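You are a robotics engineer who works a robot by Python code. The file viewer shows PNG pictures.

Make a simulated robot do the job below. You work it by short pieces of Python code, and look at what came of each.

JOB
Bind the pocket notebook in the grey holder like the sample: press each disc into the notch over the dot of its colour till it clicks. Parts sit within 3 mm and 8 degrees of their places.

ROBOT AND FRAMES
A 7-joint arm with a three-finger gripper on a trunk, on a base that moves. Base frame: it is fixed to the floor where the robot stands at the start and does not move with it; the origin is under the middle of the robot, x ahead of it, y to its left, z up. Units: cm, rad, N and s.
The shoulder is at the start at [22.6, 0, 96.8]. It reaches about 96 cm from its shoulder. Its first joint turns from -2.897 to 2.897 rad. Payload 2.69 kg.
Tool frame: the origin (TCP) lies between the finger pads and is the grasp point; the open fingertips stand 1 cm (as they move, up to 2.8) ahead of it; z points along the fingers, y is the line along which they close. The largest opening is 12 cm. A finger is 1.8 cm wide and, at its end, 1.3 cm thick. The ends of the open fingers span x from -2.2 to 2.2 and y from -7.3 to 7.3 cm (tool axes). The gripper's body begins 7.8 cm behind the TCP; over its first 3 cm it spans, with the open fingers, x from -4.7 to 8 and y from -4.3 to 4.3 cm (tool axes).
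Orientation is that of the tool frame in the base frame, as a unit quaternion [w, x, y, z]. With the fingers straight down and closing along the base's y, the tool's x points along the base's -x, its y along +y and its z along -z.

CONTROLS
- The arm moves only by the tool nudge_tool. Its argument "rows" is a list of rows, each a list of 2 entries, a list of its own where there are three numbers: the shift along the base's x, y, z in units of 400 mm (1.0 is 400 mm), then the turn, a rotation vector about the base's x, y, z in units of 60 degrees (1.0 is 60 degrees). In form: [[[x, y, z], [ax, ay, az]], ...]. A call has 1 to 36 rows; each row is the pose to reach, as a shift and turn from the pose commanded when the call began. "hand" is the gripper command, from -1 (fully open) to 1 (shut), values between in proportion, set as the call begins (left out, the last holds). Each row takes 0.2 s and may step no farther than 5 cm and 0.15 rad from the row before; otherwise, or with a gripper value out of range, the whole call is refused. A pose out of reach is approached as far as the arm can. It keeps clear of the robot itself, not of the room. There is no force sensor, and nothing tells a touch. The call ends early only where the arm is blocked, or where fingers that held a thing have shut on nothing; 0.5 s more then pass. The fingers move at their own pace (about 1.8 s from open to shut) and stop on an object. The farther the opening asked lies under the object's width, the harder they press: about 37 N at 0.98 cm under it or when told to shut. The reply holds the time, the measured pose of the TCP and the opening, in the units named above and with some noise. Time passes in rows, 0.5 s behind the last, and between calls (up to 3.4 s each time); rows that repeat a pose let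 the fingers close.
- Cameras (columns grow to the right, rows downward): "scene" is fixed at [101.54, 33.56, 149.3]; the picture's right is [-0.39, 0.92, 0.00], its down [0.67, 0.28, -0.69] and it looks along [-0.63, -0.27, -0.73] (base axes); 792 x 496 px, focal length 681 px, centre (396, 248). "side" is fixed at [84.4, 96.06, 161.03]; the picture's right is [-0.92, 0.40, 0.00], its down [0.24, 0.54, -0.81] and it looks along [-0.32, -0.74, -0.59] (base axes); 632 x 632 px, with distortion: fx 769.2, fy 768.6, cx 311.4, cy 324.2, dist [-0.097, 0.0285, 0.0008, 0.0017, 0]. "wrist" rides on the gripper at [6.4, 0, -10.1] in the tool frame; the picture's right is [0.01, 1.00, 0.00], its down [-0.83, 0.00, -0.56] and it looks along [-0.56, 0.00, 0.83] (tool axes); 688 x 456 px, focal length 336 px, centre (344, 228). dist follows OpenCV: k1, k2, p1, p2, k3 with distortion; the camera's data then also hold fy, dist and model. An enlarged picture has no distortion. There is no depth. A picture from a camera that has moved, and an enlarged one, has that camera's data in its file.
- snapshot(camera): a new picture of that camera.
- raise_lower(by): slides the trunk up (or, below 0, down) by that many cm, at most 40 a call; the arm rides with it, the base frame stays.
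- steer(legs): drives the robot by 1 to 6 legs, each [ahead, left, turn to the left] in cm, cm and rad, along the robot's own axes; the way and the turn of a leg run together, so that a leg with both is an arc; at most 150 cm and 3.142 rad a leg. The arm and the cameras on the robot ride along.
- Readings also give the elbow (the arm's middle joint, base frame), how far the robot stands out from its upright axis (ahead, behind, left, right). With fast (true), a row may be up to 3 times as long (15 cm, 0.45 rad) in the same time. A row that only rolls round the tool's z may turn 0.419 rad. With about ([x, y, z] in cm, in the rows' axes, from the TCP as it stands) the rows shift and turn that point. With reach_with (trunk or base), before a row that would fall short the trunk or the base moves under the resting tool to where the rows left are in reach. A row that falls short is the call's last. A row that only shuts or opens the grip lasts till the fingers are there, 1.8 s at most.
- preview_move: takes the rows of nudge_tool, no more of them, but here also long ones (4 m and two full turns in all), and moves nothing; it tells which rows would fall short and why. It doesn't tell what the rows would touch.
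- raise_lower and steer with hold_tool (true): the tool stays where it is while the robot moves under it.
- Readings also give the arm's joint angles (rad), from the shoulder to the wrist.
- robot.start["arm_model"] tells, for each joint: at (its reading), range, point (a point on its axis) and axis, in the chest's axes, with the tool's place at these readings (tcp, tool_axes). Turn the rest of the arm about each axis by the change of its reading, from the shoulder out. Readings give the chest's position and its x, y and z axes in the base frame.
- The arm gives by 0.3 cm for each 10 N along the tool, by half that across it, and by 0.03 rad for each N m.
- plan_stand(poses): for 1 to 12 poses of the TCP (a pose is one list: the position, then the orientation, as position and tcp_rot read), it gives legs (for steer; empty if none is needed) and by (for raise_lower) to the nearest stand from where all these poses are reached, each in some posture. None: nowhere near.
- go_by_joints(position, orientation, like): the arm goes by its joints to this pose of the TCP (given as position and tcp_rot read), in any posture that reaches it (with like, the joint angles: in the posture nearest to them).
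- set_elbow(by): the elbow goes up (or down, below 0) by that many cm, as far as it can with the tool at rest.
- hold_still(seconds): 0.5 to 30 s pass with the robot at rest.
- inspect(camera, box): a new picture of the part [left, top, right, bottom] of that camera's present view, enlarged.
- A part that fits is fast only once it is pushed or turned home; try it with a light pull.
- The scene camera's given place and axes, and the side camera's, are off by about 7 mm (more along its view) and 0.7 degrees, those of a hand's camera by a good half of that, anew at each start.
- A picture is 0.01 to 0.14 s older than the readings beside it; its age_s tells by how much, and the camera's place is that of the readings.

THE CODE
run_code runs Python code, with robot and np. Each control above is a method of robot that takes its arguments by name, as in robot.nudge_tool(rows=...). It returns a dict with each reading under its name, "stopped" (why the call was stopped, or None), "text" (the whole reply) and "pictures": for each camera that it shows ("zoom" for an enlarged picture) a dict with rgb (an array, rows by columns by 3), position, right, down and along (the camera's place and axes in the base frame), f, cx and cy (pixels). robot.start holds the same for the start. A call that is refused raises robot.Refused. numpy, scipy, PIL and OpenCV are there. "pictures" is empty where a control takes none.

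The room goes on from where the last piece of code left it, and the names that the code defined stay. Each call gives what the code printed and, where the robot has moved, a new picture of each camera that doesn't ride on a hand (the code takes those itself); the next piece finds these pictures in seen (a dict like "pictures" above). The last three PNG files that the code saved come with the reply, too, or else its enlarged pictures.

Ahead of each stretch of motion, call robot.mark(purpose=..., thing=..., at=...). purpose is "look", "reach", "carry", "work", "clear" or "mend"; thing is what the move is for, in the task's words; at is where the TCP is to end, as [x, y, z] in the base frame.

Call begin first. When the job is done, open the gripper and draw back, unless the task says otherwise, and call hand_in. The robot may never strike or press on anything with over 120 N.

Request:
begin()

```text
The code runs in /workdir/runs/start0.
clock: 0.0
position: [34.03, 36.29, 108.54]
tcp_rot: [0.0, 0.0, 1.0, 0.001]
grip_width: 11.99
joint angles: [-0.194, 2.101, -1.004, 1.737, -0.901, 1.953, -0.92]
elbow: [51.69, 8.84, 116.83]
trunk travel left (down, up): [-54.5, 6.9]
robot x, y, heading: [0.17, -0.42, -0.002]
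stands out: [59.2, 30.6, 44.5, 30.6]
chest position: [12.59, -0.0, 96.72]
chest axes: [[1.0, 0.0, 0.0], [0.0, 1.0, 0.0], [0.0, 0.0, 1.0]]
at 0 s; pictures: scene, side
```

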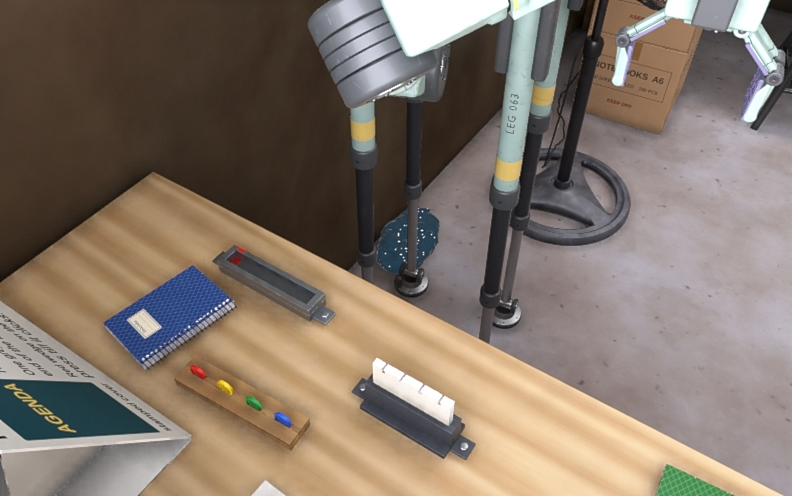

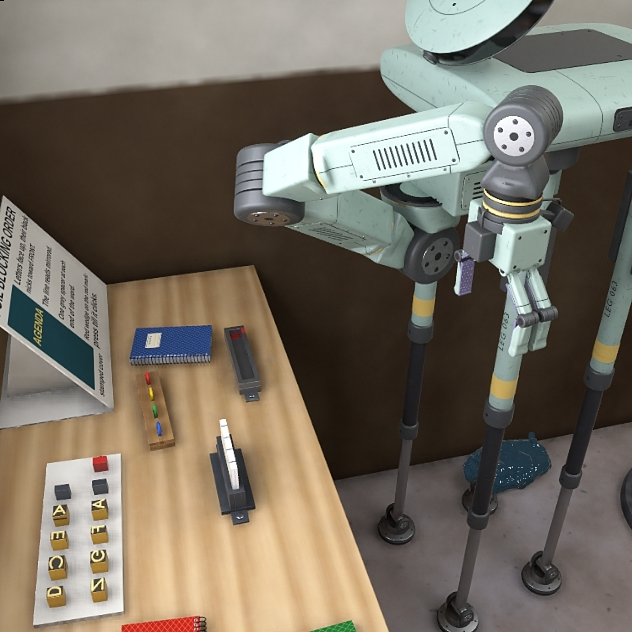

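```python
import numpy as np, cv2
from PIL import Image
print({k:v for k,v in robot.start.items() if k not in('pictures',)})
for c,p in robot.start['pictures'].items(): print(c,{k:v for k,v in p.items() if k!='rgb'})
a=robot.inspect(camera='scene',box=[340,345,490,465])
b=robot.inspect(camera='scene',box=[165,345,325,455])
c=robot.inspect(camera='side',box=[180,405,300,535])
print(a['text'])
```

```text
{'stopped': None, 'text': 'clock: 0.0\nposition: [34.03, 36.29, 108.54]\ntcp_rot: [0.0, 0.0, 1.0, 0.001]\ngrip_width: 11.99\njoint angles: [-0.194, 2.101, -1.004, 1.737, -0.901, 1.953, -0.92]\nelbow: [51.69, 8.84, 116.83]\ntrunk travel left (down, up): [-54.5, 6.9]\nrobot x, y, heading: [0.17, -0.42, -0.002]\nstands out: [59.2, 30.6, 44.5, 30.6]\nchest position: [12.59, -0.0, 96.72]\nchest axes: [[1.0, 0.0, 0.0], [0.0, 1.0, 0.0], [0.0, 0.0, 1.0]]', 'clock': 0.0, 'position': [34.03, 36.29, 108.54], 'tcp_rot': [0.0, 0.0, 1.0, 0.001], 'grip_width': 11.99, 'joint angles': [-0.194, 2.101, -1.004, 1.737, -0.901, 1.953, -0.92], 'elbow': [51.69, 8.84, 116.83], 'trunk travel left (down, up)': [-54.5, 6.9], 'robot x, y, heading': [0.17, -0.42, -0.002], 'stands out': [59.2, 30.6, 44.5, 30.6], 'chest position': [12.59, -0.0, 96.72], 'chest axes': [[1.0, 0.0, 0.0], [0.0, 1.0, 0.0], [0.0, 0.0, 1.0]], 'arm_model': {'at': [-0.19321, 2.10155, -1.00391, 1.73625, -0.90111, 1.9532, -0.92014], 'range': [[-2.86234, 2.86234], [-1.15192, 2.16421], [-2.56563, 2.56563], [0.03491, 2.56563], [-2.86234, 2.86234], [-2.00713, 2.00713], [-3.00197, 3.00197]], 'point': [[10.0, 0.0, 10.0], [10.0, 0.0, 0.0], [19.14, 1.79, 5.47], [38.96, 8.7, 19.86], [35.18, 18.22, 26.19], [21.41, 36.29, 35.33], [21.41, 36.29, 28.33]], 'axis': [[0.0, 0.0, -1.0], [0.1919, -0.9814, 0.0], [0.8464, 0.1655, 0.5062], [-0.316, -0.609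, 0.7275], [-0.5623, 0.7379, 0.3734], [-0.7953, -0.6062, 0.0004], [-0.0005, 0.0, -1.0]], 'slides': [False, False, False, False, False, False, False], 'tcp': [21.4, 36.29, 11.79], 'tool_axes': [[-1.0, -0.0007, 0.0005], [-0.0007, 1.0, 0.0], [-0.0005, 0.0, -1.0]]}}
scene {'position': array([101.54,  33.56, 149.3 ]), 'right': array([-0.3912,  0.9203,  0.    ]), 'down': array([ 0.6703,  0.285 , -0.6852]), 'along': array([-0.6306, -0.2681, -0.7284]), 'f': 681.4, 'cx': 396.0, 'cy': 248.0, 'age_s': 0.108}
wrist {'position': array([ 27.75,  36.14, 118.59]), 'right': array([-6.3e-03,  1.0e+00,  1.0e-04]), 'down': array([0.8318, 0.0051, 0.555 ]), 'along': array([ 0.555 ,  0.0035, -0.8318]), 'f': 335.6, 'cx': 344.0, 'cy': 228.0, 'age_s': 0.079}
side {'position': array([ 84.4 ,  96.06, 161.03]), 'right': array([-0.9157,  0.4018,  0.    ]), 'down': array([ 0.2369,  0.5399, -0.8077]), 'along': array([-0.3245, -0.7397, -0.5896]), 'f': 769.2, 'cx': 311.4, 'cy': 324.2, 'fy': 768.6, 'dist': array([-0.097 ,  0.0285,  0.0008,  0.0017,  0.    ]), 'model': 'radial', 'age_s': 0.091}
4.13 times; it has an f, cx and cy of its own
at 0 s; pictures: 002_zoom.png, 003_zoom.png, 004_zoom.png
```

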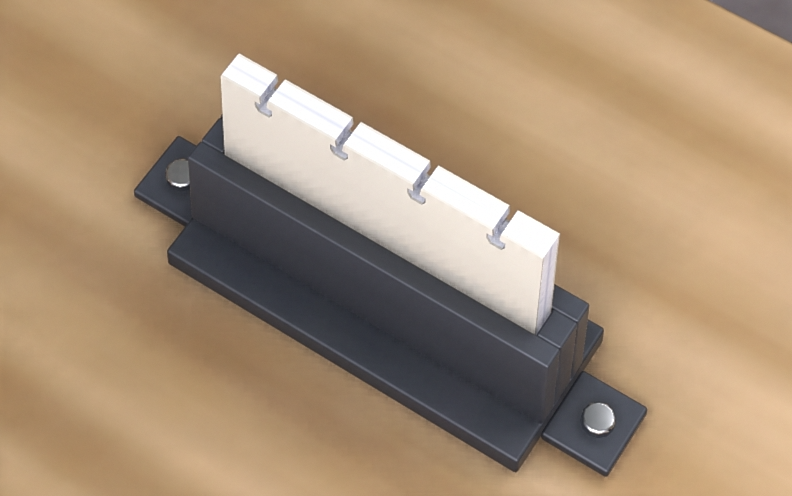

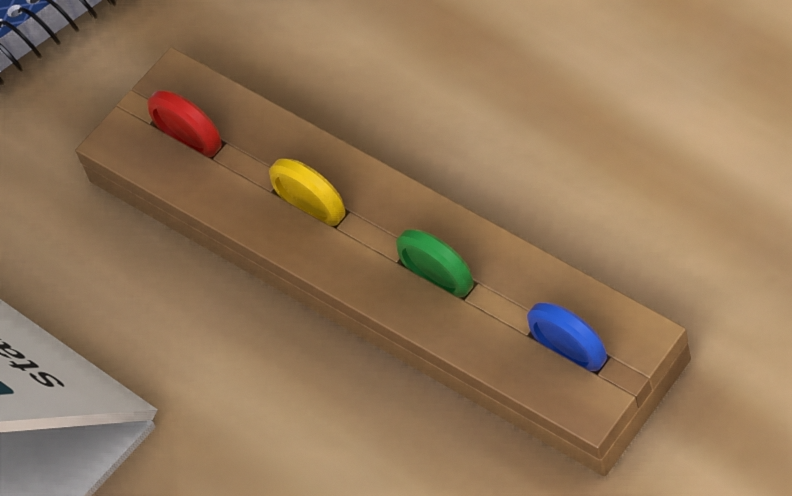

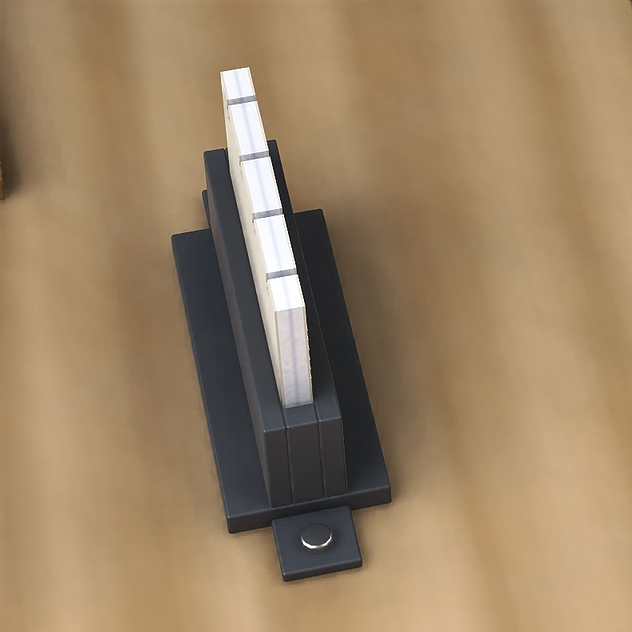

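```python
def save(p,name): Image.fromarray(p['rgb']).save(name)
w=robot.snapshot(camera='wrist')
save(w['pictures']['wrist'],'w0.png')
z=robot.inspect(camera='side',box=[100,532,380,632]); save(z['pictures']['zoom'],'z1.png')
z=robot.inspect(camera='side',box=[110,350,210,460]); save(z['pictures']['zoom'],'z2.png')
```

```text
at 0 s; pictures: w0.png, z1.png, z2.png
```

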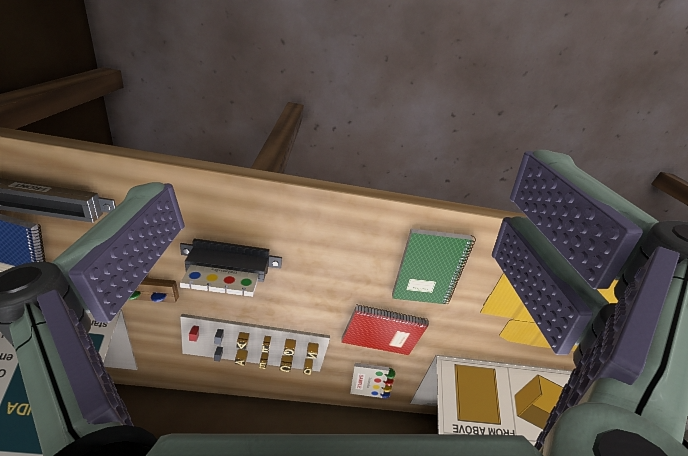

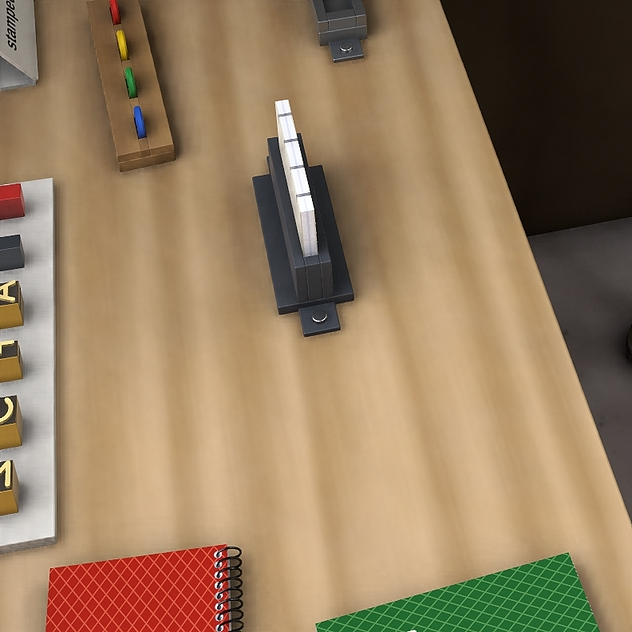

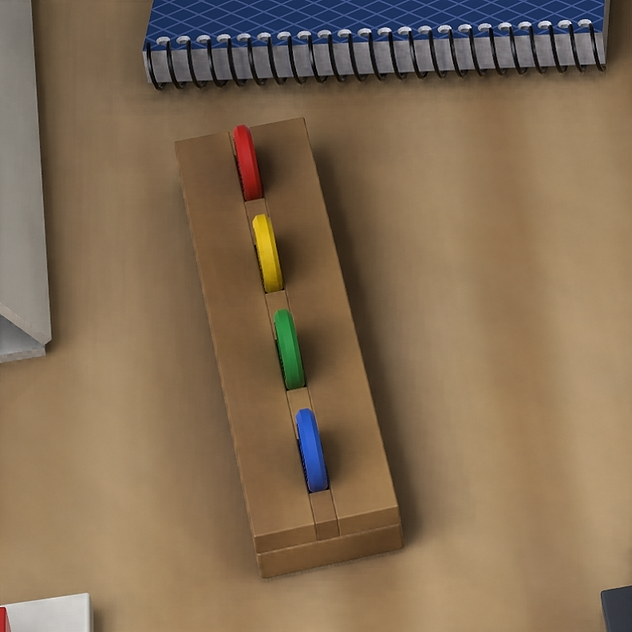

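```python
wz1=robot.inspect(camera='wrist',box=[172,228,292,308])['pictures']['zoom']; save(wz1,'z1.png')
wz2=robot.inspect(camera='wrist',box=[330,352,420,412])['pictures']['zoom']; save(wz2,'z2.png')
wz3=robot.inspect(camera='wrist',box=[440,130,688,380])['pictures']['zoom']; save(wz3,'z3.png')
print({k:v for k,v in wz1.items() if k!='rgb'})
```

```text
{'position': array([ 27.75,  36.14, 118.59]), 'right': array([-6.3e-03,  1.0e+00,  1.0e-04]), 'down': array([0.8318, 0.0051, 0.555 ]), 'along': array([ 0.555 ,  0.0035, -0.8318]), 'f': 1912.9, 'cx': 982.4, 'cy': 0.0, 'age_s': 0.079}
at 0 s; pictures: z1.png, z2.png, z3.png
```

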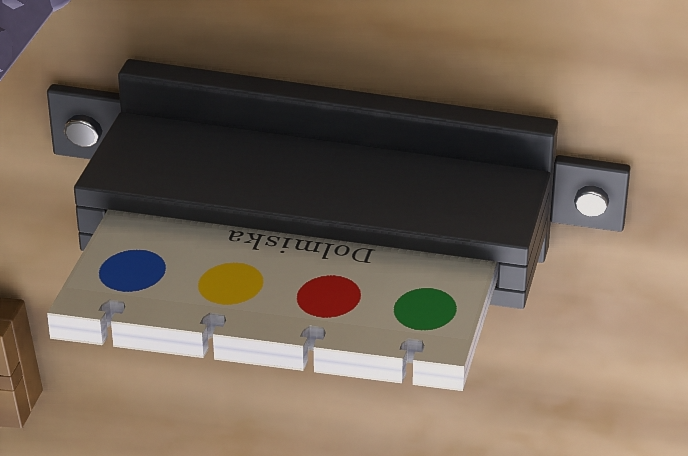

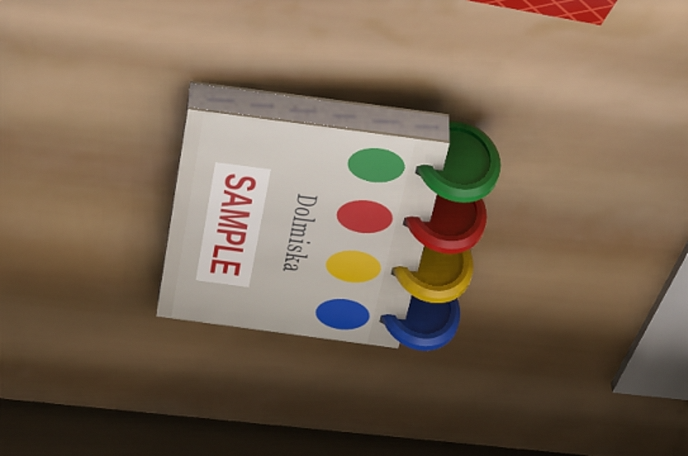

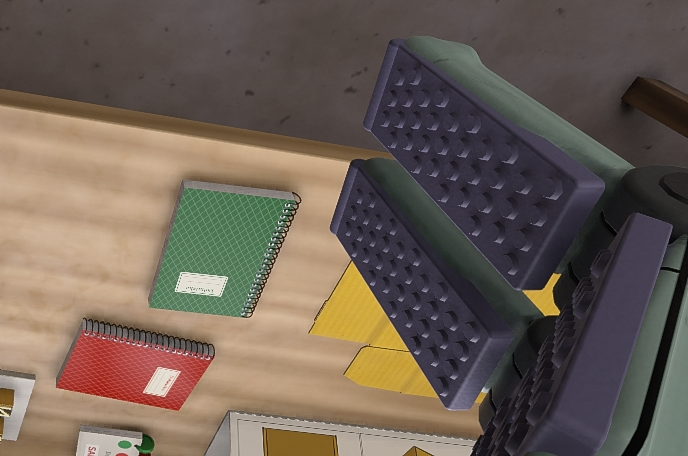

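```python
from scipy.spatial.transform import Rotation as Rot
from scipy.optimize import least_squares
np.set_printoptions(precision=3,suppress=True,linewidth=150)
sA=a['pictures']['zoom']; sB=b['pictures']['zoom']; dA=c['pictures']['zoom']; dB=z['pictures']['zoom']
def ray(p,uv):
    d=p['along']+p['right']*(uv[0]-p['cx'])/p['f']+p['down']*(uv[1]-p['cy'])/p.get('fy',p['f'])
    return np.array(p['position'],float),d/np.linalg.norm(d)
def tri(obs):
    A=np.zeros((3,3));B=np.zeros(3);rs=[ray(p,uv) for p,uv in obs]
    for o,d in rs:
        M=np.eye(3)-np.outer(d,d);A+=M;B+=M@o
    X=np.linalg.solve(A,B)
    return X,np.array([np.linalg.norm(np.cross(X-o,d)) for o,d in rs])
def proj(p,X):
    v=np.asarray(X,float)-p['position'];zz=v@p['along']
    return np.stack([p['cx']+p['f']*(v@p['right'])/zz,p['cy']+p.get('fy',p['f'])*(v@p['down'])/zz],-1)
def onz(p,uv,zz):
    o,d=ray(p,uv);return o+d*(zz-o[2])/d[2]
print('nb far -y',tri([(sA,(221,74)),(dA,(221,72)),(wz1,(50,337))]))
print('nb near -y',tri([(sA,(240,54)),(dA,(249,68)),(wz1,(48,313))]))
print('nb far +y',tri([(sA,(543,259)),(dA,(275,311)),(wz1,(463,390))]))
print('nb near +y',tri([(sA,(559,234)),(dA,(305,307)),(wz1,(465,366))]))
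print('screw +y',tri([(sA,(599,417)),(dA,(316,535)),(wz1,(592,203))]))
print('rack far -y',tri([(sB,(76,150)),(dB,(175,142))]))
print('rack near -y',tri([(sB,(171,47)),(dB,(304,117))]))
print('rack far +y',tri([(sB,(599,449)),(dB,(254,537))]))
print('rack near +y',tri([(sB,(686,329)),(dB,(399,506))]))
for n,u,v in [('r',(185,124),(248,163)),('y',(307,193),(268,254)),('g',(435,264),(289,350)),('b',(567,339),(312,451))]:
    print(n,tri([(sB,u),(dB,v)]))
for i,(cam,box) in enumerate([('scene',[365,350,465,430]),('scene',[600,0,792,135]),('side',[440,200,590,370])]):
    save(robot.inspect(camera=cam,box=box)['pictures']['zoom'],f'z{i}.png')
```

```text
nb far -y (array([62.357, 13.271, 82.465]), array([0.78 , 0.996, 0.796]))
nb near -y (array([61.519, 13.466, 82.473]), array([0.775, 0.981, 0.815]))
nb far +y (array([64.235, 23.517, 82.421]), array([0.76 , 0.815, 0.777]))
nb near +y (array([63.375, 23.678, 82.409]), array([0.761, 0.834, 0.765]))
screw +y (array([64.151, 25.628, 74.898]), array([0.796, 0.826, 0.778]))
rack far -y (array([70.861, -9.091, 76.895]), array([0.911, 0.911]))
rack near -y (array([67.047, -8.591, 76.983]), array([0.894, 0.894]))
rack far +y (array([72.78 ,  8.117, 76.59 ]), array([0.783, 0.783]))
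rack near +y (array([68.893,  8.56 , 76.613]), array([0.762, 0.762]))
r (array([69.213, -6.55 , 77.438]), array([0.874, 0.874]))
y (array([69.67 , -2.403, 77.302]), array([0.843, 0.843]))
g (array([70.136,  1.827, 77.235]), array([0.82, 0.82]))
b (array([70.598,  6.038, 77.124]), array([0.769, 0.769]))
at 0 s; pictures: z0.png, z1.png, z2.png
```

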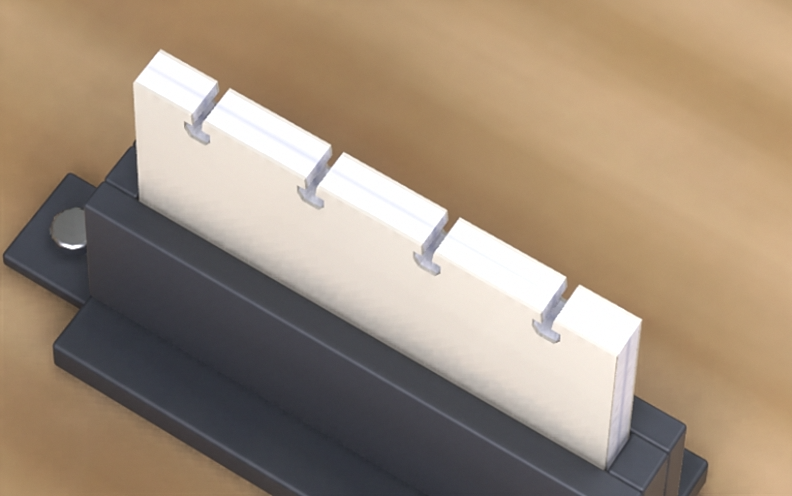

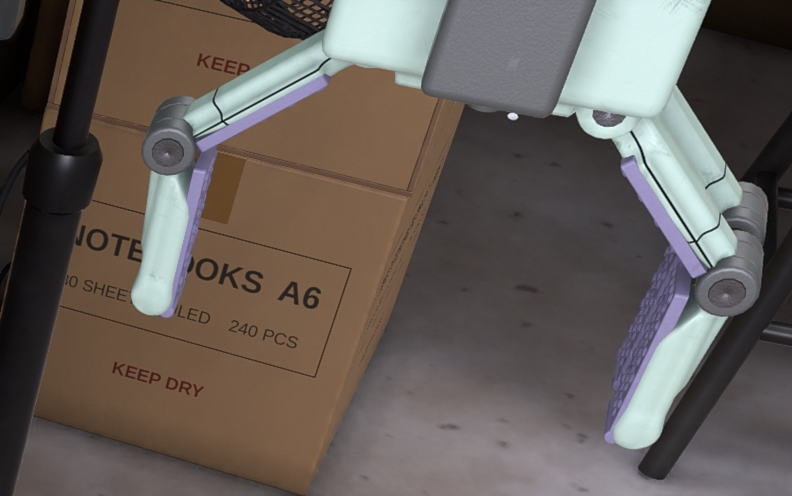

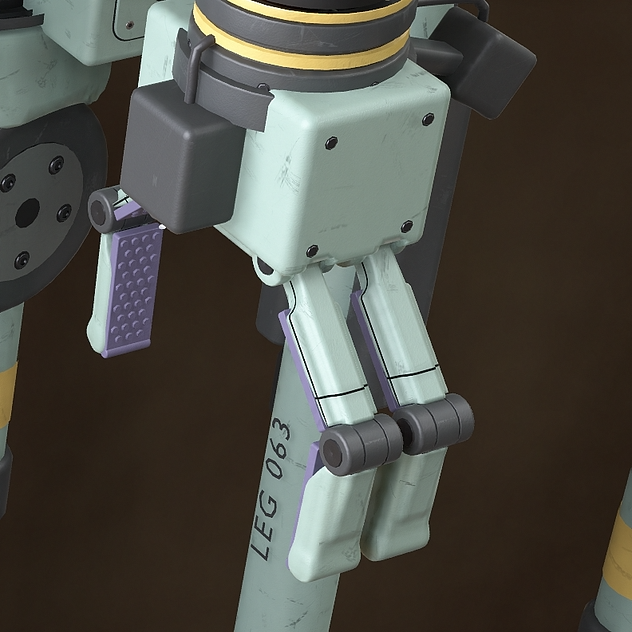

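```python
def Z(cam,box): return robot.inspect(camera=cam,box=[int(round(v)) for v in box])['pictures']['zoom']
g_s=Z('scene',[600,10,792,130]); g_d=Z('side',[445,245,560,360]); g_w=Z('wrist',[40,170,265,320])
save(g_s,'z0.png');save(g_d,'z1.png');save(g_w,'z2.png')
for i in range(4):
    r=robot.snapshot(camera='wrist'); print({k:v for k,v in r.items() if k not in('pictures',)}, r['pictures']['wrist']['position'], r['pictures']['wrist']['along'])
```

```text
{'stopped': None, 'text': 'taken', 'taken': ''} [ 27.75  36.14 118.59] [ 0.555  0.004 -0.832]
{'stopped': None, 'text': 'taken', 'taken': ''} [ 27.75  36.14 118.59] [ 0.555  0.004 -0.832]
{'stopped': None, 'text': 'taken', 'taken': ''} [ 27.75  36.14 118.59] [ 0.555  0.004 -0.832]
{'stopped': None, 'text': 'taken', 'taken': ''} [ 27.75  36.14 118.59] [ 0.555  0.004 -0.832]
at 0 s; pictures: z0.png, z1.png, z2.png
```

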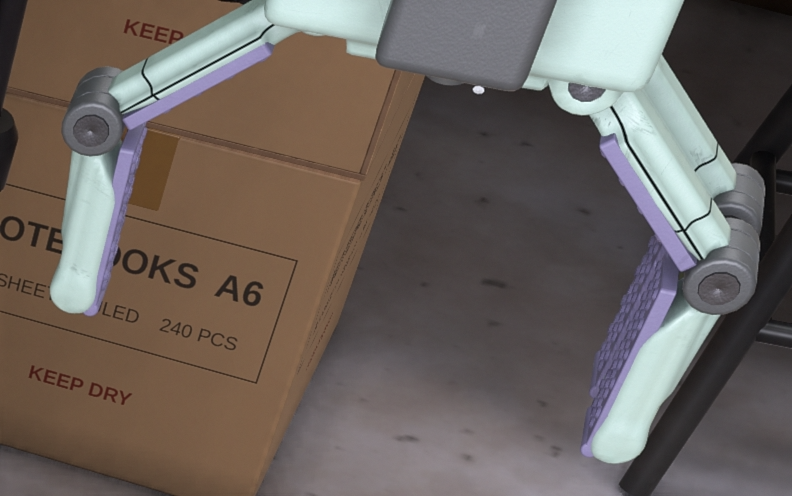

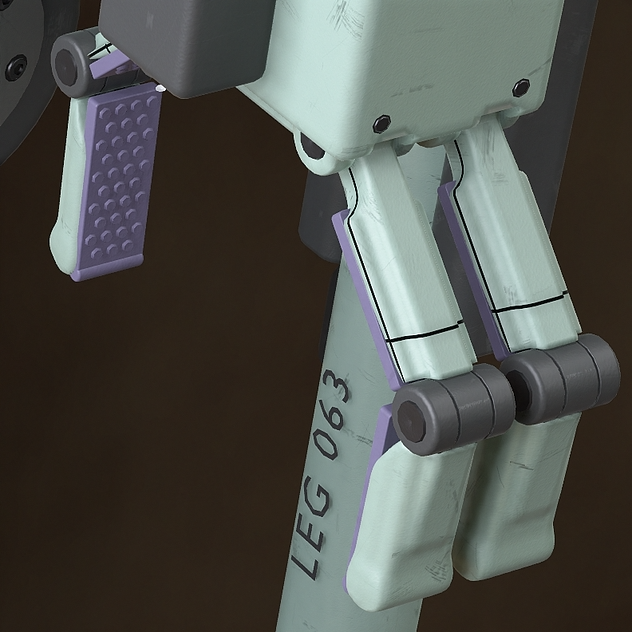

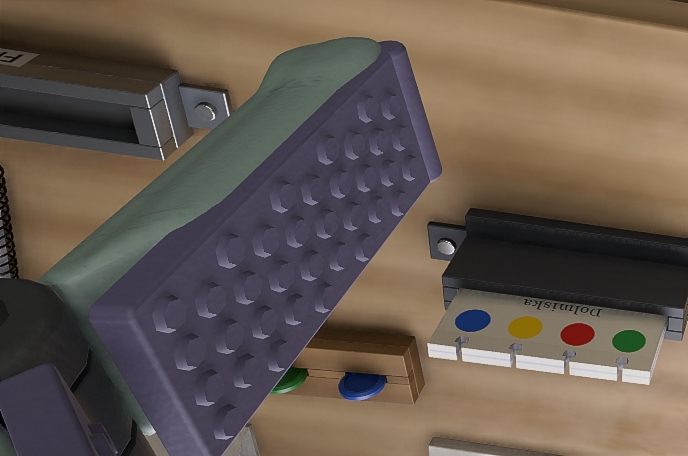

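```python
def Rc(p): 
    M=np.stack([p['right'],p['down'],p['along']],1);U,_,Vt=np.linalg.svd(M);return U@Vt
def Rq(q): return Rot.from_quat([q[1],q[2],q[3],q[0]])
def Rz(a): return Rot.from_rotvec([0,0,a]).as_matrix()
P={};PR={}
def par(n,v,s=None,m=None):
    P[n]=np.atleast_1d(np.array(v,float))
    if s is not None: PR[n]=(P[n].copy() if m is None else np.atleast_1d(np.array(m,float)),np.ones_like(P[n])*s)
par('scene',np.zeros(6),np.array([.5,.5,.9,.01,.01,.01]));par('side',np.zeros(6),np.array([.5,.5,.9,.01,.01,.01]))
par('wrist',np.zeros(6),np.array([.3,.3,.4,.005,.005,.005]))
PN=np.array([.05,.05,.05,.0015,.0015,.0015])
par('w0',np.zeros(6),PN)
par('H',[62.9,18.5,-.18]);par('nb',[.43,5.2,82.4]);par('hb',[1.3,5.9,78.5]);par('bp',[2.8,5.9,75]);par('tab',[1.3,8.6,74.6]);par('scr',[7.2,74.9])
par('K',[69.9,-.25,-.11]);par('rk',[1.95,8.65,76.7]);par('z0',[74.3],3)
par('tip',[.9,6.0,1.0],np.array([.05,.08,.08]))
def tag(p,cam,st=None): p['cam']=cam;p['st']=st;return p
for p in (sA,sB,g_s): tag(p,'scene')
for p in (dA,dB,g_d): tag(p,'side')
for p in (wz1,wz2,wz3,g_w): tag(p,'wrist','w0')
def cal(p,P_=None):
    P_=P_ or P
    d=P_[p['cam']].copy()
    if p.get('st') in P_: d=d+P_[p['st']]
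    if 'R0' not in p: p['R0']=Rc(p)
    R0=p['R0'];R=R0@cv2.Rodrigues(d[3:])[0]
    return dict(position=p['position']+R0@d[:3],right=R[:,0],down=R[:,1],along=R[:,2],f=p['f'],cx=p['cx'],cy=p['cy'])
def fr(n,P_,v):
    c,s=np.cos(P_[n][2]),np.sin(P_[n][2]);v=np.asarray(v,float)
    return np.stack([P_[n][0]+c*v[...,0]-s*v[...,1],P_[n][1]+s*v[...,0]+c*v[...,1],v[...,2]],-1)
def cor(f,n,sx,sy,zn=None): return lambda Q: fr(f,Q,[sx*Q[n][0],sy*Q[n][1],Q[zn][-1] if zn else Q[n][2]])
def scr(s): return lambda Q: fr('H',Q,[0,s*Q['scr'][0],Q['scr'][1]])
def toolpt(r,fn): 
    R=Rq(r['tcp_rot']).as_matrix();t=np.array(r['position']);return lambda Q:t+R@np.array(fn(Q))
O=[]
def ob(p,fn,uv,s=1.5): O.append((p,fn,np.array(uv,float)+.5,s))
for p,L in [(sA,[('nb',1,-1,221,74),('nb',-1,-1,240,54),('nb',1,1,543,259),('nb',-1,1,559,234),('hb',1,-1,189,159),('hb',1,1,547,366),('hb',-1,1,589,305),('bp',1,-1,167,250),('bp',1,1,517,462),('bp',-1,1,604,328),('tab',1,1,607,469),('tab',-1,1,647,409),('tab',1,-1,134,191),('tab',-1,-1,178,136)]),
 (dA,[('nb',1,-1,221,72),('nb',-1,-1,249,68),('nb',1,1,275,311),('nb',-1,1,305,307),('hb',1,-1,204,152),('hb',-1,-1,276,140),('hb',1,1,263,430),('hb',-1,1,342,417),('bp',1,-1,171,235),('bp',-1,-1,323,209),('bp',1,1,227,517),('bp',-1,1,391,487),('tab',1,1,282,573),('tab',-1,1,362,558)]),
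 (wz1,[('nb',1,-1,50,337),('nb',-1,-1,48,313),('nb',1,1,463,390),('nb',-1,1,465,366),('hb',-1,-1,75,186),('hb',1,-1,80,249),('hb',-1,1,529,248),('hb',1,1,524,308),('bp',-1,-1,119,72),('bp',-1,1,555,135),('tab',-1,1,629,171),('tab',1,1,625,231),('tab',-1,-1,48,90),('tab',1,-1,53,153)])]:
    for n,sx,sy,u,v in L: ob(p,cor('H',n,sx,sy),(u,v))
ob(sA,scr(1),(599,417));ob(dA,scr(1),(316,535));ob(wz1,scr(1),(592,203));ob(wz1,scr(-1),(81,133))
ob(sA,cor('H','bp',1,1,'z0'),(517,472));ob(dA,cor('H','bp',1,1,'z0'),(229,534));ob(dA,cor('H','bp',-1,1,'z0'),(391,502));ob(wz1,cor('H','bp',-1,1,'z0'),(558,120));ob(wz1,cor('H','bp',-1,-1,'z0'),(127,59))
for p,L in [(sB,[(1,-1,76,150),(-1,-1,171,47),(1,1,599,449),(-1,1,686,329)]),(dB,[(1,-1,175,142),(-1,-1,304,117),(1,1,254,537),(-1,1,399,506)]),(g_w,[(-1,1,404,353),(1,1,415,403)])]:
    for sx,sy,u,v in L: ob(p,cor('K','rk',sx,sy),(u,v))
ob(sB,cor('K','rk',1,1,'z0'),(605,476),2);ob(dB,cor('K','rk',1,1,'z0'),(262,578),2);ob(dB,cor('K','rk',-1,1,'z0'),(403,547),2);ob(g_w,cor('K','rk',-1,1,'z0'),(415,337),2)
r0=robot.start
def tp(x0,sx,sy): return toolpt(r0,lambda Q:[x0+sx*Q['tip'][0],sy*Q['tip'][1],Q['tip'][2]])
ob(g_d,tp(0,-1,-1),(74,282),4);ob(g_d,tp(0,1,-1),(144,265),4);ob(g_s,tp(0,-1,-1),(95,317),3);ob(g_s,tp(-1.3,-1,1),(582,455),3)
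ob(g_w,tp(0,1,-1),(404,41),12);ob(g_w,tp(0,-1,-1),(443,174),12)
ob(wz3,tp(1.3,1,1),(391,39),12);ob(wz3,tp(1.3,-1,1),(362,127),12);ob(wz3,tp(-1.3,1,1),(352,160),12);ob(wz3,tp(-1.3,-1,1),(329,231),12)
EXTRA=[]
def solve(names=None,verbose=True):
    names=names or list(P)
    sz=[len(P[n]) for n in names];ix=np.cumsum([0]+sz)
    def un(x):
        Q=dict(P)
        for i,n in enumerate(names):Q[n]=x[ix[i]:ix[i+1]]
        return Q
    def res(x):
        Q=un(x);cs={};out=[]
        def C(p):
            if id(p) not in cs: cs[id(p)]=cal(p,Q)
            return cs[id(p)]
        for p,fn,uv,s in O: out.append((proj(C(p),fn(Q))-uv)/s)
        for e in EXTRA: out.append(e(Q,C))
        for n in names:
            if n in PR: out.append((Q[n]-PR[n][0])/PR[n][1])
        return np.concatenate(out)
    s=least_squares(res,np.concatenate([P[n] for n in names]),loss='soft_l1',f_scale=2.0,x_scale='jac')
    P.update(un(s.x));sd=np.sqrt(np.diag(np.linalg.pinv(s.jac.T@s.jac)))
    if verbose:
        for i,n in enumerate(names): print(n,np.round(P[n],4).tolist(),'+-',sd[ix[i]:ix[i+1]])
        print('rms',np.sqrt(np.mean(s.fun**2)))
    return s
s=solve()
print(np.round(s.fun[:2*len(O)].reshape(-1,2),1).tolist())
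for n,u,v in [('r',(185,124),(248,163)),('y',(307,193),(268,254)),('g',(435,264),(289,350)),('b',(567,339),(312,451))]:
    print(n,tri([(cal(sB),u),(cal(dB),v)]))
```

```text
scene [-0.4145, 0.1373, 0.0777, -0.0029, -0.0106, -0.0043] +- [0.308 0.274 0.47  0.003 0.003 0.003]
side [0.0166, 0.3202, 0.3207, 0.0099, 0.0036, 0.0043] +- [0.302 0.248 0.592 0.002 0.003 0.003]
wrist [0.1057, -0.1574, 0.4164, 0.0004, 0.0011, -0.0008] +- [0.095 0.105 0.145 0.003 0.003 0.003]
w0 [0.0029, -0.0042, 0.0058, 0.0, 0.0001, -0.0001] +- [0.049 0.05  0.05  0.001 0.001 0.001]
H [62.86, 17.9217, -0.1736] +- [0.203 0.159 0.003]
nb [0.4349, 5.2314, 82.1813] +- [0.014 0.037 0.213]
hb [1.1491, 6.0403, 78.1668] +- [0.017 0.042 0.237]
bp [2.4685, 6.0558, 74.7704] +- [0.021 0.041 0.257]
tab [1.1568, 8.2353, 74.3916] +- [0.018 0.056 0.26 ]
scr [7.2819, 74.684] +- [0.052 0.26 ]
K [69.5313, -2.1441, -0.1129] +- [0.27  0.284 0.004]
rk [1.975, 8.9684, 75.6353] +- [0.019 0.065 0.262]
z0 [74.1017] +- [0.263]
tip [0.9133, 6.0146, 0.9705] +- [0.038 0.048 0.08 ]
rms 0.4400155032587963
[[0.3, 1.2], [-0.7, 0.1], [-0.1, -0.5], [0.2, 0.2], [-0.2, -1.1], [0.2, 0.6], [-0.0, -0.7], [-0.0, 0.4], [0.2, -0.3], [0.2, 0.3], [0.1, 1.5], [0.1, -0.8], [0.2, -0.7], [0.4, -0.5], [0.2, -0.1], [-0.1, -0.6], [-0.0, 0.2], [-0.2, -0.8], [0.1, -0.1], [-0.4, -0.3], [0.5, 0.9], [-0.6, -0.1], [0.2, -0.2], [-0.8, -0.5], [0.2, 0.6], [-0.5, -0.3], [1.0, 0.7], [-0.8, 0.6], [0.4, 0.1], [-0.2, -0.4], [0.5, -0.1], [-0.1, 0.1], [-0.1, -0.2], [1.0, 0.4], [-0.6, -0.6], [-0.0, 0.1], [-0.4, 0.1], [-0.4, -0.7], [0.1, 0.4], [-1.3, 0.1], [-0.3, 0.0], [0.9, 0.2], [-0.2, 0.1], [0.2, 0.2], [0.0, 0.4], [0.2, -0.0], [-0.5, 0.3], [-0.1, -0.8], [0.2, -0.3], [0.5, -0.1], [0.2, -0.4], [-0.3, 0.1], [0.2, 0.1], [-0.4, -0.3], [0.3, 0.1], [-0.0, -0.1], [0.1, 0.1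], [0.6, 0.3], [-0.4, 0.5], [-0.3, 1.0], [-0.4, 0.4], [0.1, 0.1], [-0.1, -0.3], [0.6, -0.1], [-0.1, -0.5], [0.5, 0.4], [-0.3, 0.2], [-0.0, 0.2], [-0.4, -0.1], [-0.2, 0.1], [-0.1, 0.1], [0.3, -0.1], [0.3, 0.0], [0.2, 0.0], [0.2, -0.0]]
r (array([68.809, -8.66 , 76.224]), array([0.003, 0.003]))
y (array([69.305, -4.338, 76.182]), array([0.005, 0.005]))
g (array([69.806,  0.05 , 76.2  ]), array([0.002, 0.002]))
b (array([70.3  ,  4.402, 76.17 ]), array([0.02, 0.02]))
at 0 s; pictures: none, as the robot has not moved
```

```python
def up(p,box,k=3):
    im=p['rgb'][box[1]:box[3],box[0]:box[2]];return cv2.resize(im,None,fx=k,fy=k,interpolation=cv2.INTER_CUBIC)
def tile(ims,name):
    h=max(i.shape[0] for i in ims);Image.fromarray(np.hstack([np.pad(i,((0,h-i.shape[0]),(0,4),(0,0))) for i in ims])).save(name)
sC=tag(Z('scene',[178,355,310,437]),'scene');dC=tag(Z('side',[105,355,210,460]),'side');wC=tag(Z('wrist',[110,255,224,331]),'wrist','w0')
D0={'red':[68.809,-8.66,76.2],'yellow':[69.305,-4.338,76.2],'green':[69.806,.05,76.2],'blue':[70.3,4.402,76.2]}
def crop(p,X,h=60,k=4,pts=None):
    u,v=np.round(proj(cal(p),X)).astype(int)
    im=cv2.resize(np.pad(p['rgb'],((400,400),(400,400),(0,0)))[400+v-h:400+v+h,400+u-h:400+u+h],None,fx=k,fy=k,interpolation=cv2.INTER_CUBIC)
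    if pts is not None:
        for q in proj(cal(p),np.array(pts)): cv2.circle(im,tuple(np.round(((q-[u-h,v-h])*k-.5)*16).astype(int).tolist()),16,(255,0,255),-1,cv2.LINE_AA,4)
    return im
tile([crop(p,D0['blue']) for p in (sC,dC,wC)],'z0.png')
sN=tag(Z('scene',[350,350,482,432]),'scene')
tile([crop(p,fr('H',P,[0,1.3,81.8]),50,6) for p in (sN,wz1)],'z1.png')
```

```text
at 0 s; pictures: z0.png, z1.png
```

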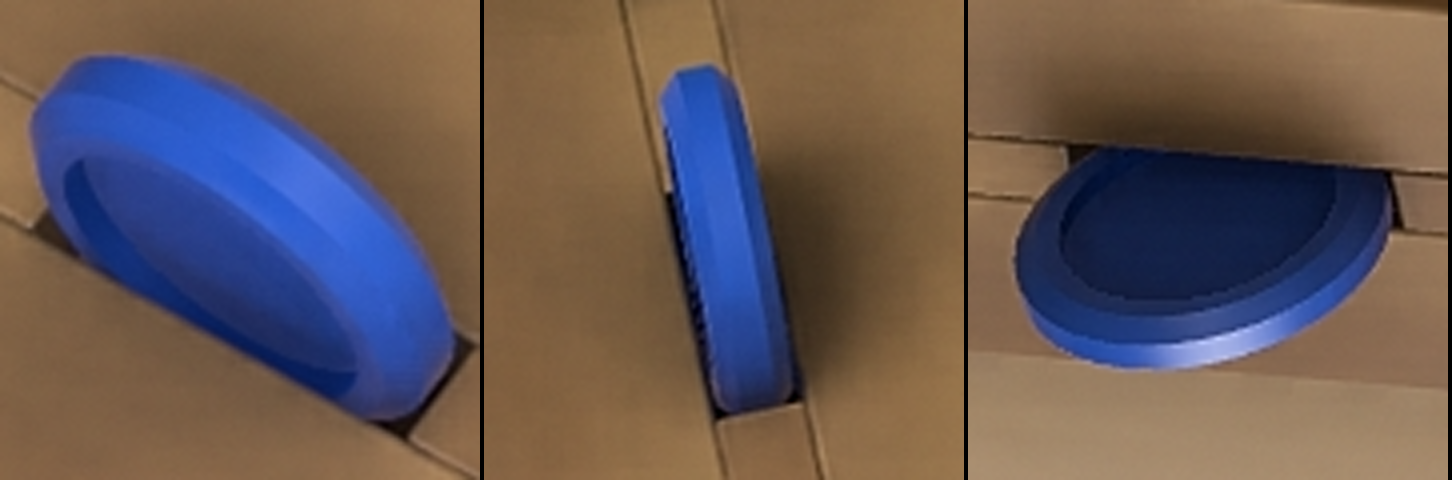

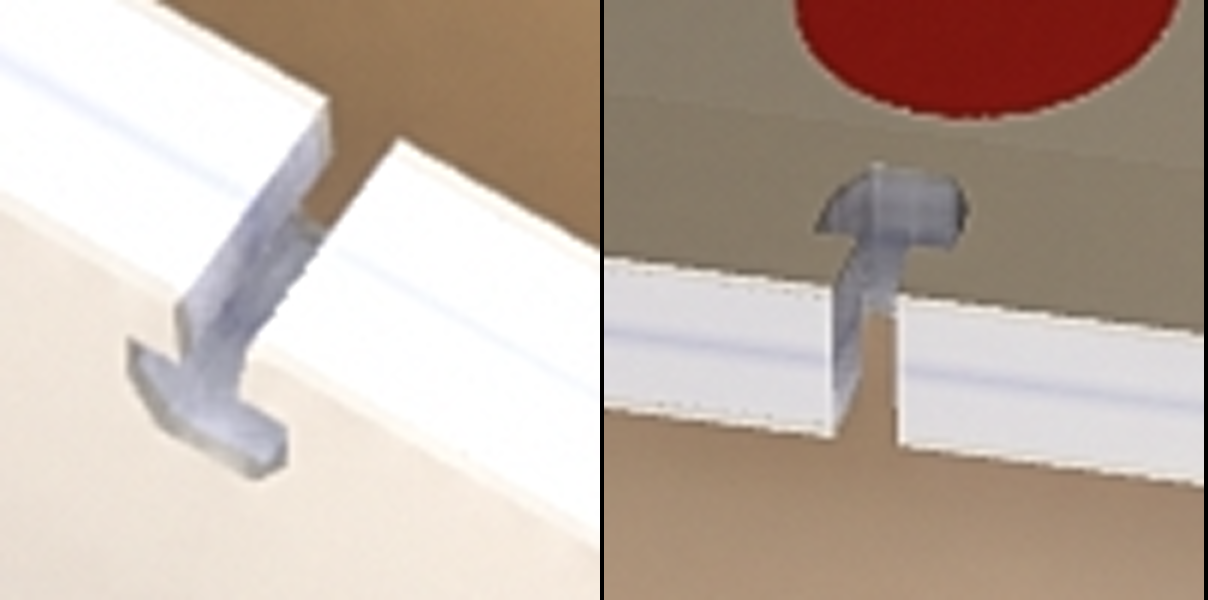

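```python
def onplane(p,uv,X0,n):
    o,d=ray(p,uv);return o+d*((np.array(X0)-o)@n)/(d@n)
def loc(n,X): 
    X=np.array(X,float);return (X-[P[n][0],P[n][1],0])@Rz(P[n][2])
nH=Rz(P['H'][2])[:,0]
for p,sx,off,pts in [(sN,1,0,[(176,306),(253,346),(181,362),(238,395),(130,338),(287,425),(163,428),(256,480)]),(wz1,-1,604,[(833,287),(897,294),(815,232),(962,248),(862,170),(958,178)])]:
    u0=np.round(proj(cal(p),fr('H',P,[0,1.3,81.8])))-50
    for q in pts: print(loc('H',onplane(cal(p),u0+(np.array(q)-[off,0])/6,fr('H',P,[sx*P['nb'][0],0,0]),nH))-[0,0,P['nb'][2]])
HUE={'red':0,'yellow':25,'green':67,'blue':112}
def cmask(p,col,box,k=3):
    im=up(p,box,k);hsv=cv2.cvtColor(cv2.GaussianBlur(im,(0,0),1.0),cv2.COLOR_RGB2HSV).astype(int)
    dh=np.abs((hsv[...,0]-HUE[col]+90)%180-90)
    lim={'red':(8,140),'yellow':(6,165),'green':(28,70),'blue':(14,70)}[col]
    m=((dh<=lim[0])&(hsv[...,1]>lim[1])&(hsv[...,2]>20)).astype(np.uint8)
    return cv2.morphologyEx(m,cv2.MORPH_OPEN,np.ones((5,5),np.uint8))
par('disc',[1.2,.12,1.05,.25],np.array([.2,.05,.2,.1]))
AN=np.linspace(0,2*np.pi,120,endpoint=False)
def discpts(Q,C,n):
    n=np.array(n,float);a=np.cross([0,0,1.],n);a/=np.linalg.norm(a);b=np.cross(n,a)
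    c=np.outer(np.cos(AN),a)+np.outer(np.sin(AN),b);R,t1,R2,t2=Q['disc']
    return np.array(C)+np.vstack([c*R+n*t1,c*R-n*t1,c*R2+n*t2,c*R2-n*t2])
def sil(p,col,fn,ok,s=1.5,pad=14):
    X=fn(P);uv=proj(cal(p),X);H,W=p['rgb'].shape[:2]
    box=[max(0,int(uv[:,0].min()-pad)),max(0,int(uv[:,1].min()-pad)),min(W,int(uv[:,0].max()+pad)),min(H,int(uv[:,1].max()+pad))]
    m=cmask(p,col,box);n,lab,st,_=cv2.connectedComponentsWithStats(m);m=lab==1+np.argmax(st[1:,4])
    yy,xx=np.nonzero(m);pts=cv2.convexHull(np.stack([xx,yy],1).astype(np.int32))[:,0];pts=(pts+.5)/3+box[:2]
    th=np.linspace(0,2*np.pi,36,endpoint=False);N=np.stack([np.cos(th),np.sin(th)])
    k=np.array([ok(X[i]) for i in (uv@N).argmax(0)]);N=N[:,k];h=(pts@N).max(0)
    return lambda Q,C:((proj(C(p),fn(Q))@N).max(0)-h)/s
par('dz',[.4],.5)
def rackdisc(col): return lambda Q:discpts(Q,fr('K',Q,[Q['d_'+col][0],Q['d_'+col][1],Q['rk'][2]+Q['dz'][0]]),[np.cos(Q['K'][2]),np.sin(Q['K'][2]),0])
for col in D0:
    par('d_'+col,[0,loc('K',D0[col])[1]],np.array([.03,1]))
    for p in (sC,dC)+((wC,) if col=='blue' else ()): EXTRA.append(sil(p,col,rackdisc(col),lambda X:X[2]>P['rk'][2]+.15))
s=solve()
tile([crop(p,D0['blue'],pts=rackdisc('blue')(P)[::3]) for p in (sC,dC,wC)],'z0.png')
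```

```text
[0.435 1.11  0.001]
[0.435 1.394 0.022]
[ 0.435  1.136 -0.307]
[ 0.435  1.347 -0.31 ]
[ 0.435  0.947 -0.336]
[ 0.435  1.529 -0.323]
[ 0.435  1.079 -0.751]
[ 0.435  1.425 -0.745]
[-0.435  1.113  0.004]
[-0.435  1.38  -0.004]
[-0.435  0.949 -0.301]
[-0.435  1.565 -0.319]
[-0.435  1.032 -0.7  ]
[-0.435  1.433 -0.727]
scene [-0.409, 0.1759, 0.0886, -0.0026, -0.0106, -0.0049] +- [0.301 0.256 0.467 0.003 0.003 0.003]
side [-0.0142, 0.3089, 0.3088, 0.0097, 0.004, 0.0049] +- [0.291 0.228 0.585 0.002 0.003 0.003]
wrist [0.093, -0.1474, 0.4202, 0.0003, 0.0017, -0.0008] +- [0.087 0.102 0.144 0.003 0.003 0.003]
w0 [0.0026, -0.004, 0.0058, 0.0, 0.0001, -0.0001] +- [0.049 0.049 0.05  0.001 0.001 0.001]
H [62.866, 17.9466, -0.1737] +- [0.202 0.156 0.003]
nb [0.4346, 5.2285, 82.1988] +- [0.014 0.036 0.208]
hb [1.1493, 6.0369, 78.1867] +- [0.017 0.042 0.231]
bp [2.4685, 6.0527, 74.7927] +- [0.021 0.041 0.251]
tab [1.1565, 8.2306, 74.4111] +- [0.018 0.055 0.254]
scr [7.2774, 74.7044] +- [0.052 0.253]
K [69.5435, -2.1036, -0.1122] +- [0.268 0.279 0.004]
rk [1.9745, 8.9614, 75.6641] +- [0.019 0.064 0.255]
z0 [74.1265] +- [0.257]
tip [0.9125, 6.0104, 0.9703] +- [0.038 0.048 0.08 ]
disc [1.195, 0.1242, 1.0179, 0.2661] +- [0.013 0.012 0.026 0.013]
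dz [0.5184] +- [0.038]
d_red [0.005, -6.5951] +- [0.017 0.055]
d_yellow [-0.0014, -2.2232] +- [0.014 0.034]
d_green [0.011, 2.1868] +- [0.013 0.035]
d_blue [0.0111, 6.5755] +- [0.014 0.055]
rms 0.4019721339665551
at 0 s; pictures: z0.png
```

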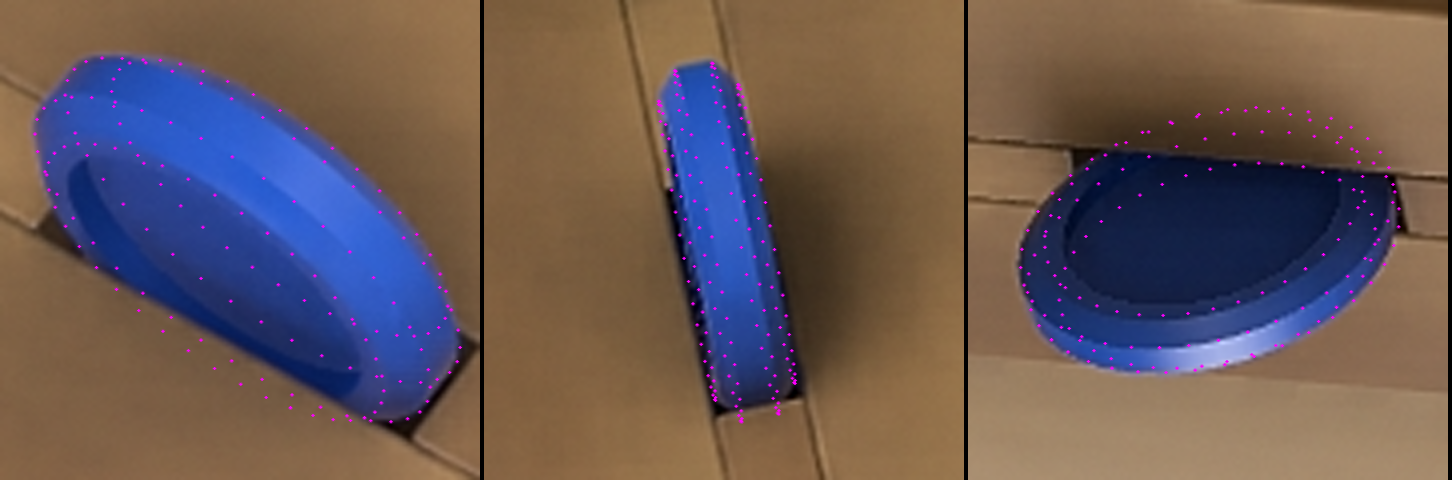

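```python
RD=Rot.from_matrix(np.diag([-1.,1,-1]))
def Ryaw(a): return Rot.from_rotvec([0,0,a])*RD
def quat(R): q=R.as_quat();return [float(q[3]),float(q[0]),float(q[1]),float(q[2])]
cmd=dict(p=np.array(r0['position']),R=Rq(r0['tcp_rot']))
def torows(poses,yaws=None):
    return [[((np.array(p)-cmd['p'])/40).tolist(),((R*cmd['R'].inv()).as_rotvec()/(np.pi/3)).tolist()] for p,R in poses]
for sg in (-1,1):
    yk=P['K'][2]+sg*np.pi/2;yh=P['H'][2]
    poses=[([70.3,4.4,86],Ryaw(yk)),([70.3,4.4,78.8],Ryaw(yk)),([70.3,4.4,86],Ryaw(yk)),([62.2,14.2,89],Ryaw(yh)),([62.2,14.2,85],Ryaw(yh)),([62.2,14.2,89],Ryaw(yh)),([68.8,-8.7,85],Ryaw(yk)),([68.8,-8.7,78.8],Ryaw(yk)),([68.8,-8.7,85],Ryaw(yk)),([63.5,21.6,89],Ryaw(yh)),([63.5,21.6,85],Ryaw(yh))]
    print(sg,robot.preview_move(rows=torows(poses)))
```

```text
-1 {'stopped': None, 'text': 'every row is in reach', 'every row is in reach': '', 'pictures': {}}
1 {'stopped': None, 'text': 'would fall short: row 1, 2, 3, 4, 7, 8, 9, 10 (row 1: joint 6, 7 at its end (1 is at the shoulder); short by 9.7 cm and 0.279 rad; another posture of the arm reaches the last pose; with reach_with the robot looks for a place from which the rows are in reach)', 'would fall short': 'row 1, 2, 3, 4, 7, 8, 9, 10 (row 1: joint 6, 7 at its end (1 is at the shoulder); short by 9.7 cm and 0.279 rad; another posture of the arm reaches the last pose; with reach_with the robot looks for a place from which the rows are in reach)', 'pictures': {}}
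at 0 s; pictures: scene, side
```

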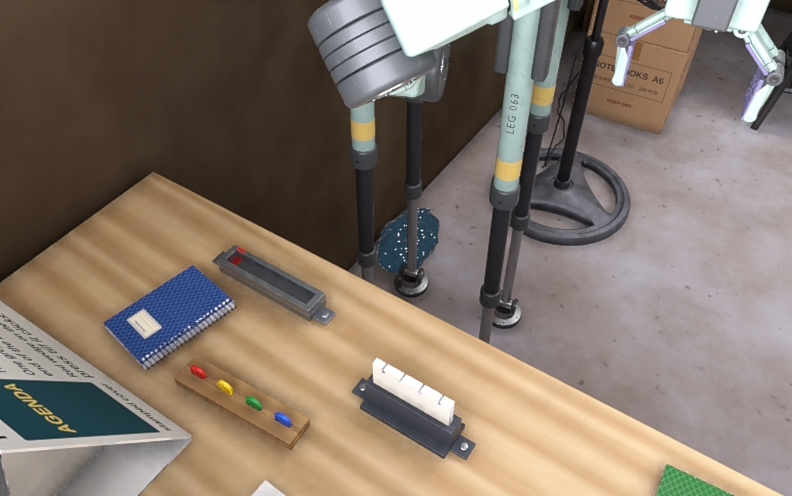

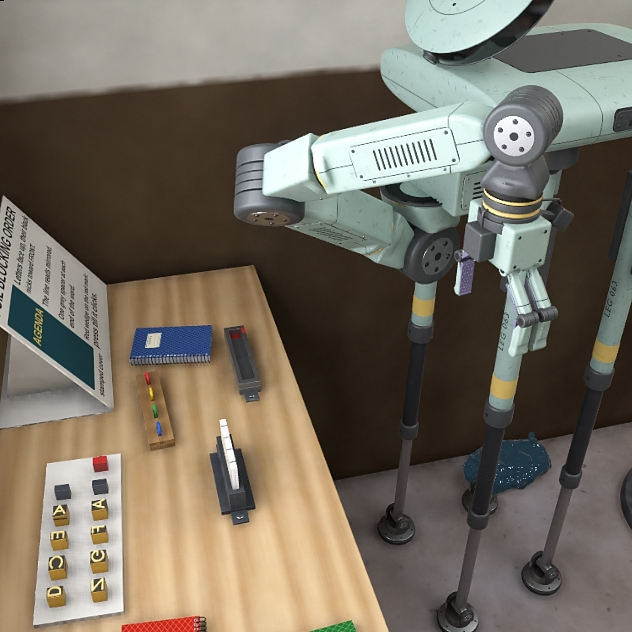

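```python
cmd['yaw']=0.0
LOG=[]
def hand_for(w): return float(1-2*w/12)
def bez(cp,n=400):
    from math import comb
    t=np.linspace(0,1,n)[:,None];k=len(cp)-1
    return sum(comb(k,i)*(1-t)**(k-i)*t**i*np.array(c,float) for i,c in enumerate(cp))
def sstep(t): t=np.clip(t,0,1);return t*t*(3-2*t)
def trap(t,a=.3):
    t=np.clip(t,0,1);v=1/(1-a)
    return np.where(t<a,v*t*t/(2*a),np.where(t>1-a,1-v*(1-t)**2/(2*a),v*(t-a/2)))
def plan(curve,R1,vmax=4.5,wmax=.14,rot=(0,1),nmin=3):
    L=np.r_[0,np.cumsum(np.linalg.norm(np.diff(curve,axis=0),axis=1))];rv=(R1*cmd['R'].inv()).as_rotvec()
    for n in range(nmin,37):
        t=np.arange(n+1)/n;s=trap(t)*L[-1];ps=np.stack([np.interp(s,L,curve[:,i]) for i in range(3)],1)
        fq=trap((t-rot[0])/(rot[1]-rot[0]),.2)
        if np.linalg.norm(np.diff(ps,axis=0),axis=1).max()<=vmax and np.diff(fq).max()*np.linalg.norm(rv)<=wmax: break
    return [(ps[i],Rot.from_rotvec(rv*fq[i])*cmd['R']) for i in range(1,n+1)]
def run(poses,hand=None):
    kw={} if hand is None else dict(hand=hand)
    r=robot.nudge_tool(rows=torows(poses),**kw)
    cmd['p'],cmd['R']=np.array(poses[-1][0],float),poses[-1][1]
    LOG.append((dict(cmd),{k:v for k,v in r.items() if k!='pictures'}))
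    print('t',r['clock'],'stopped',r['stopped'],'cmd',cmd['p'],'meas-cmd',np.array(r['position'])-cmd['p'],'rot',np.round((Rq(r['tcp_rot'])*cmd['R'].inv()).as_rotvec(),4).tolist(),'grip',r['grip_width'])
    return r
def dpos(col): return fr('K',P,[P['d_'+col][0],P['d_'+col][1],P['rk'][2]+P['dz'][0]])
sc0=tag(robot.start['pictures']['scene'],'scene')
print('sign foot',onz(cal(sc0),(192,437),74.1),onz(cal(sc0),(0,300),74.1))
T=dpos('blue')+[0,0,6.2];RK=Ryaw(P['K'][2]-np.pi/2)
poses=plan(bez([cmd['p'],T+[-3,2.5,13],T]),RK)
print(len(poses),robot.preview_move(rows=torows(poses))['text'])
robot.mark(purpose='reach',thing='blue disc',at=(dpos('blue')+[0,0,2.7]).tolist())
r1=run(poses,hand_for(2.0));print(r1['text'],list(r1['pictures']))
w1=tag(robot.snapshot(camera='wrist')['pictures']['wrist'],'wrist','w1');save(w1,'z0.png')
print(Rq(r1['tcp_rot']).inv().apply(w1['position']-r1['position']))
```

```text
sign foot [75.728 -5.249 74.1  ] [ 69.015 -42.53   74.1  ]
18 every row is in reach
t 4.1 stopped None cmd [70.291  4.429 82.383] meas-cmd [-0.161 -0.049 -0.083] rot [0.0043, 0.0012, -0.0024] grip 2.07
clock: 4.1
position: [70.13, 4.38, 82.3]
tcp_rot: [-0.002, 0.746, 0.665, 0.001]
grip_width: 2.07
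joint angles: [0.855, 1.742, -1.459, 1.861, -1.375, 1.625, -0.435]
elbow: [48.42, -24.62, 102.99]
joints allow a turn about the tool's z of: [3.491, -2.443]
trunk travel left (down, up): [-54.5, 6.9]
robot x, y, heading: [0.17, -0.42, -0.002]
stands out: [75.2, 30.6, 30.6, 31.1]
chest position: [12.61, 0.02, 96.71]
chest axes: [[1.0, 0.0, 0.0], [0.0, 1.0, 0.0], [0.0, 0.0, 1.0]] []
[  6.361   0.131 -10.194]
at 4 s; pictures: scene, side, z0.png
```

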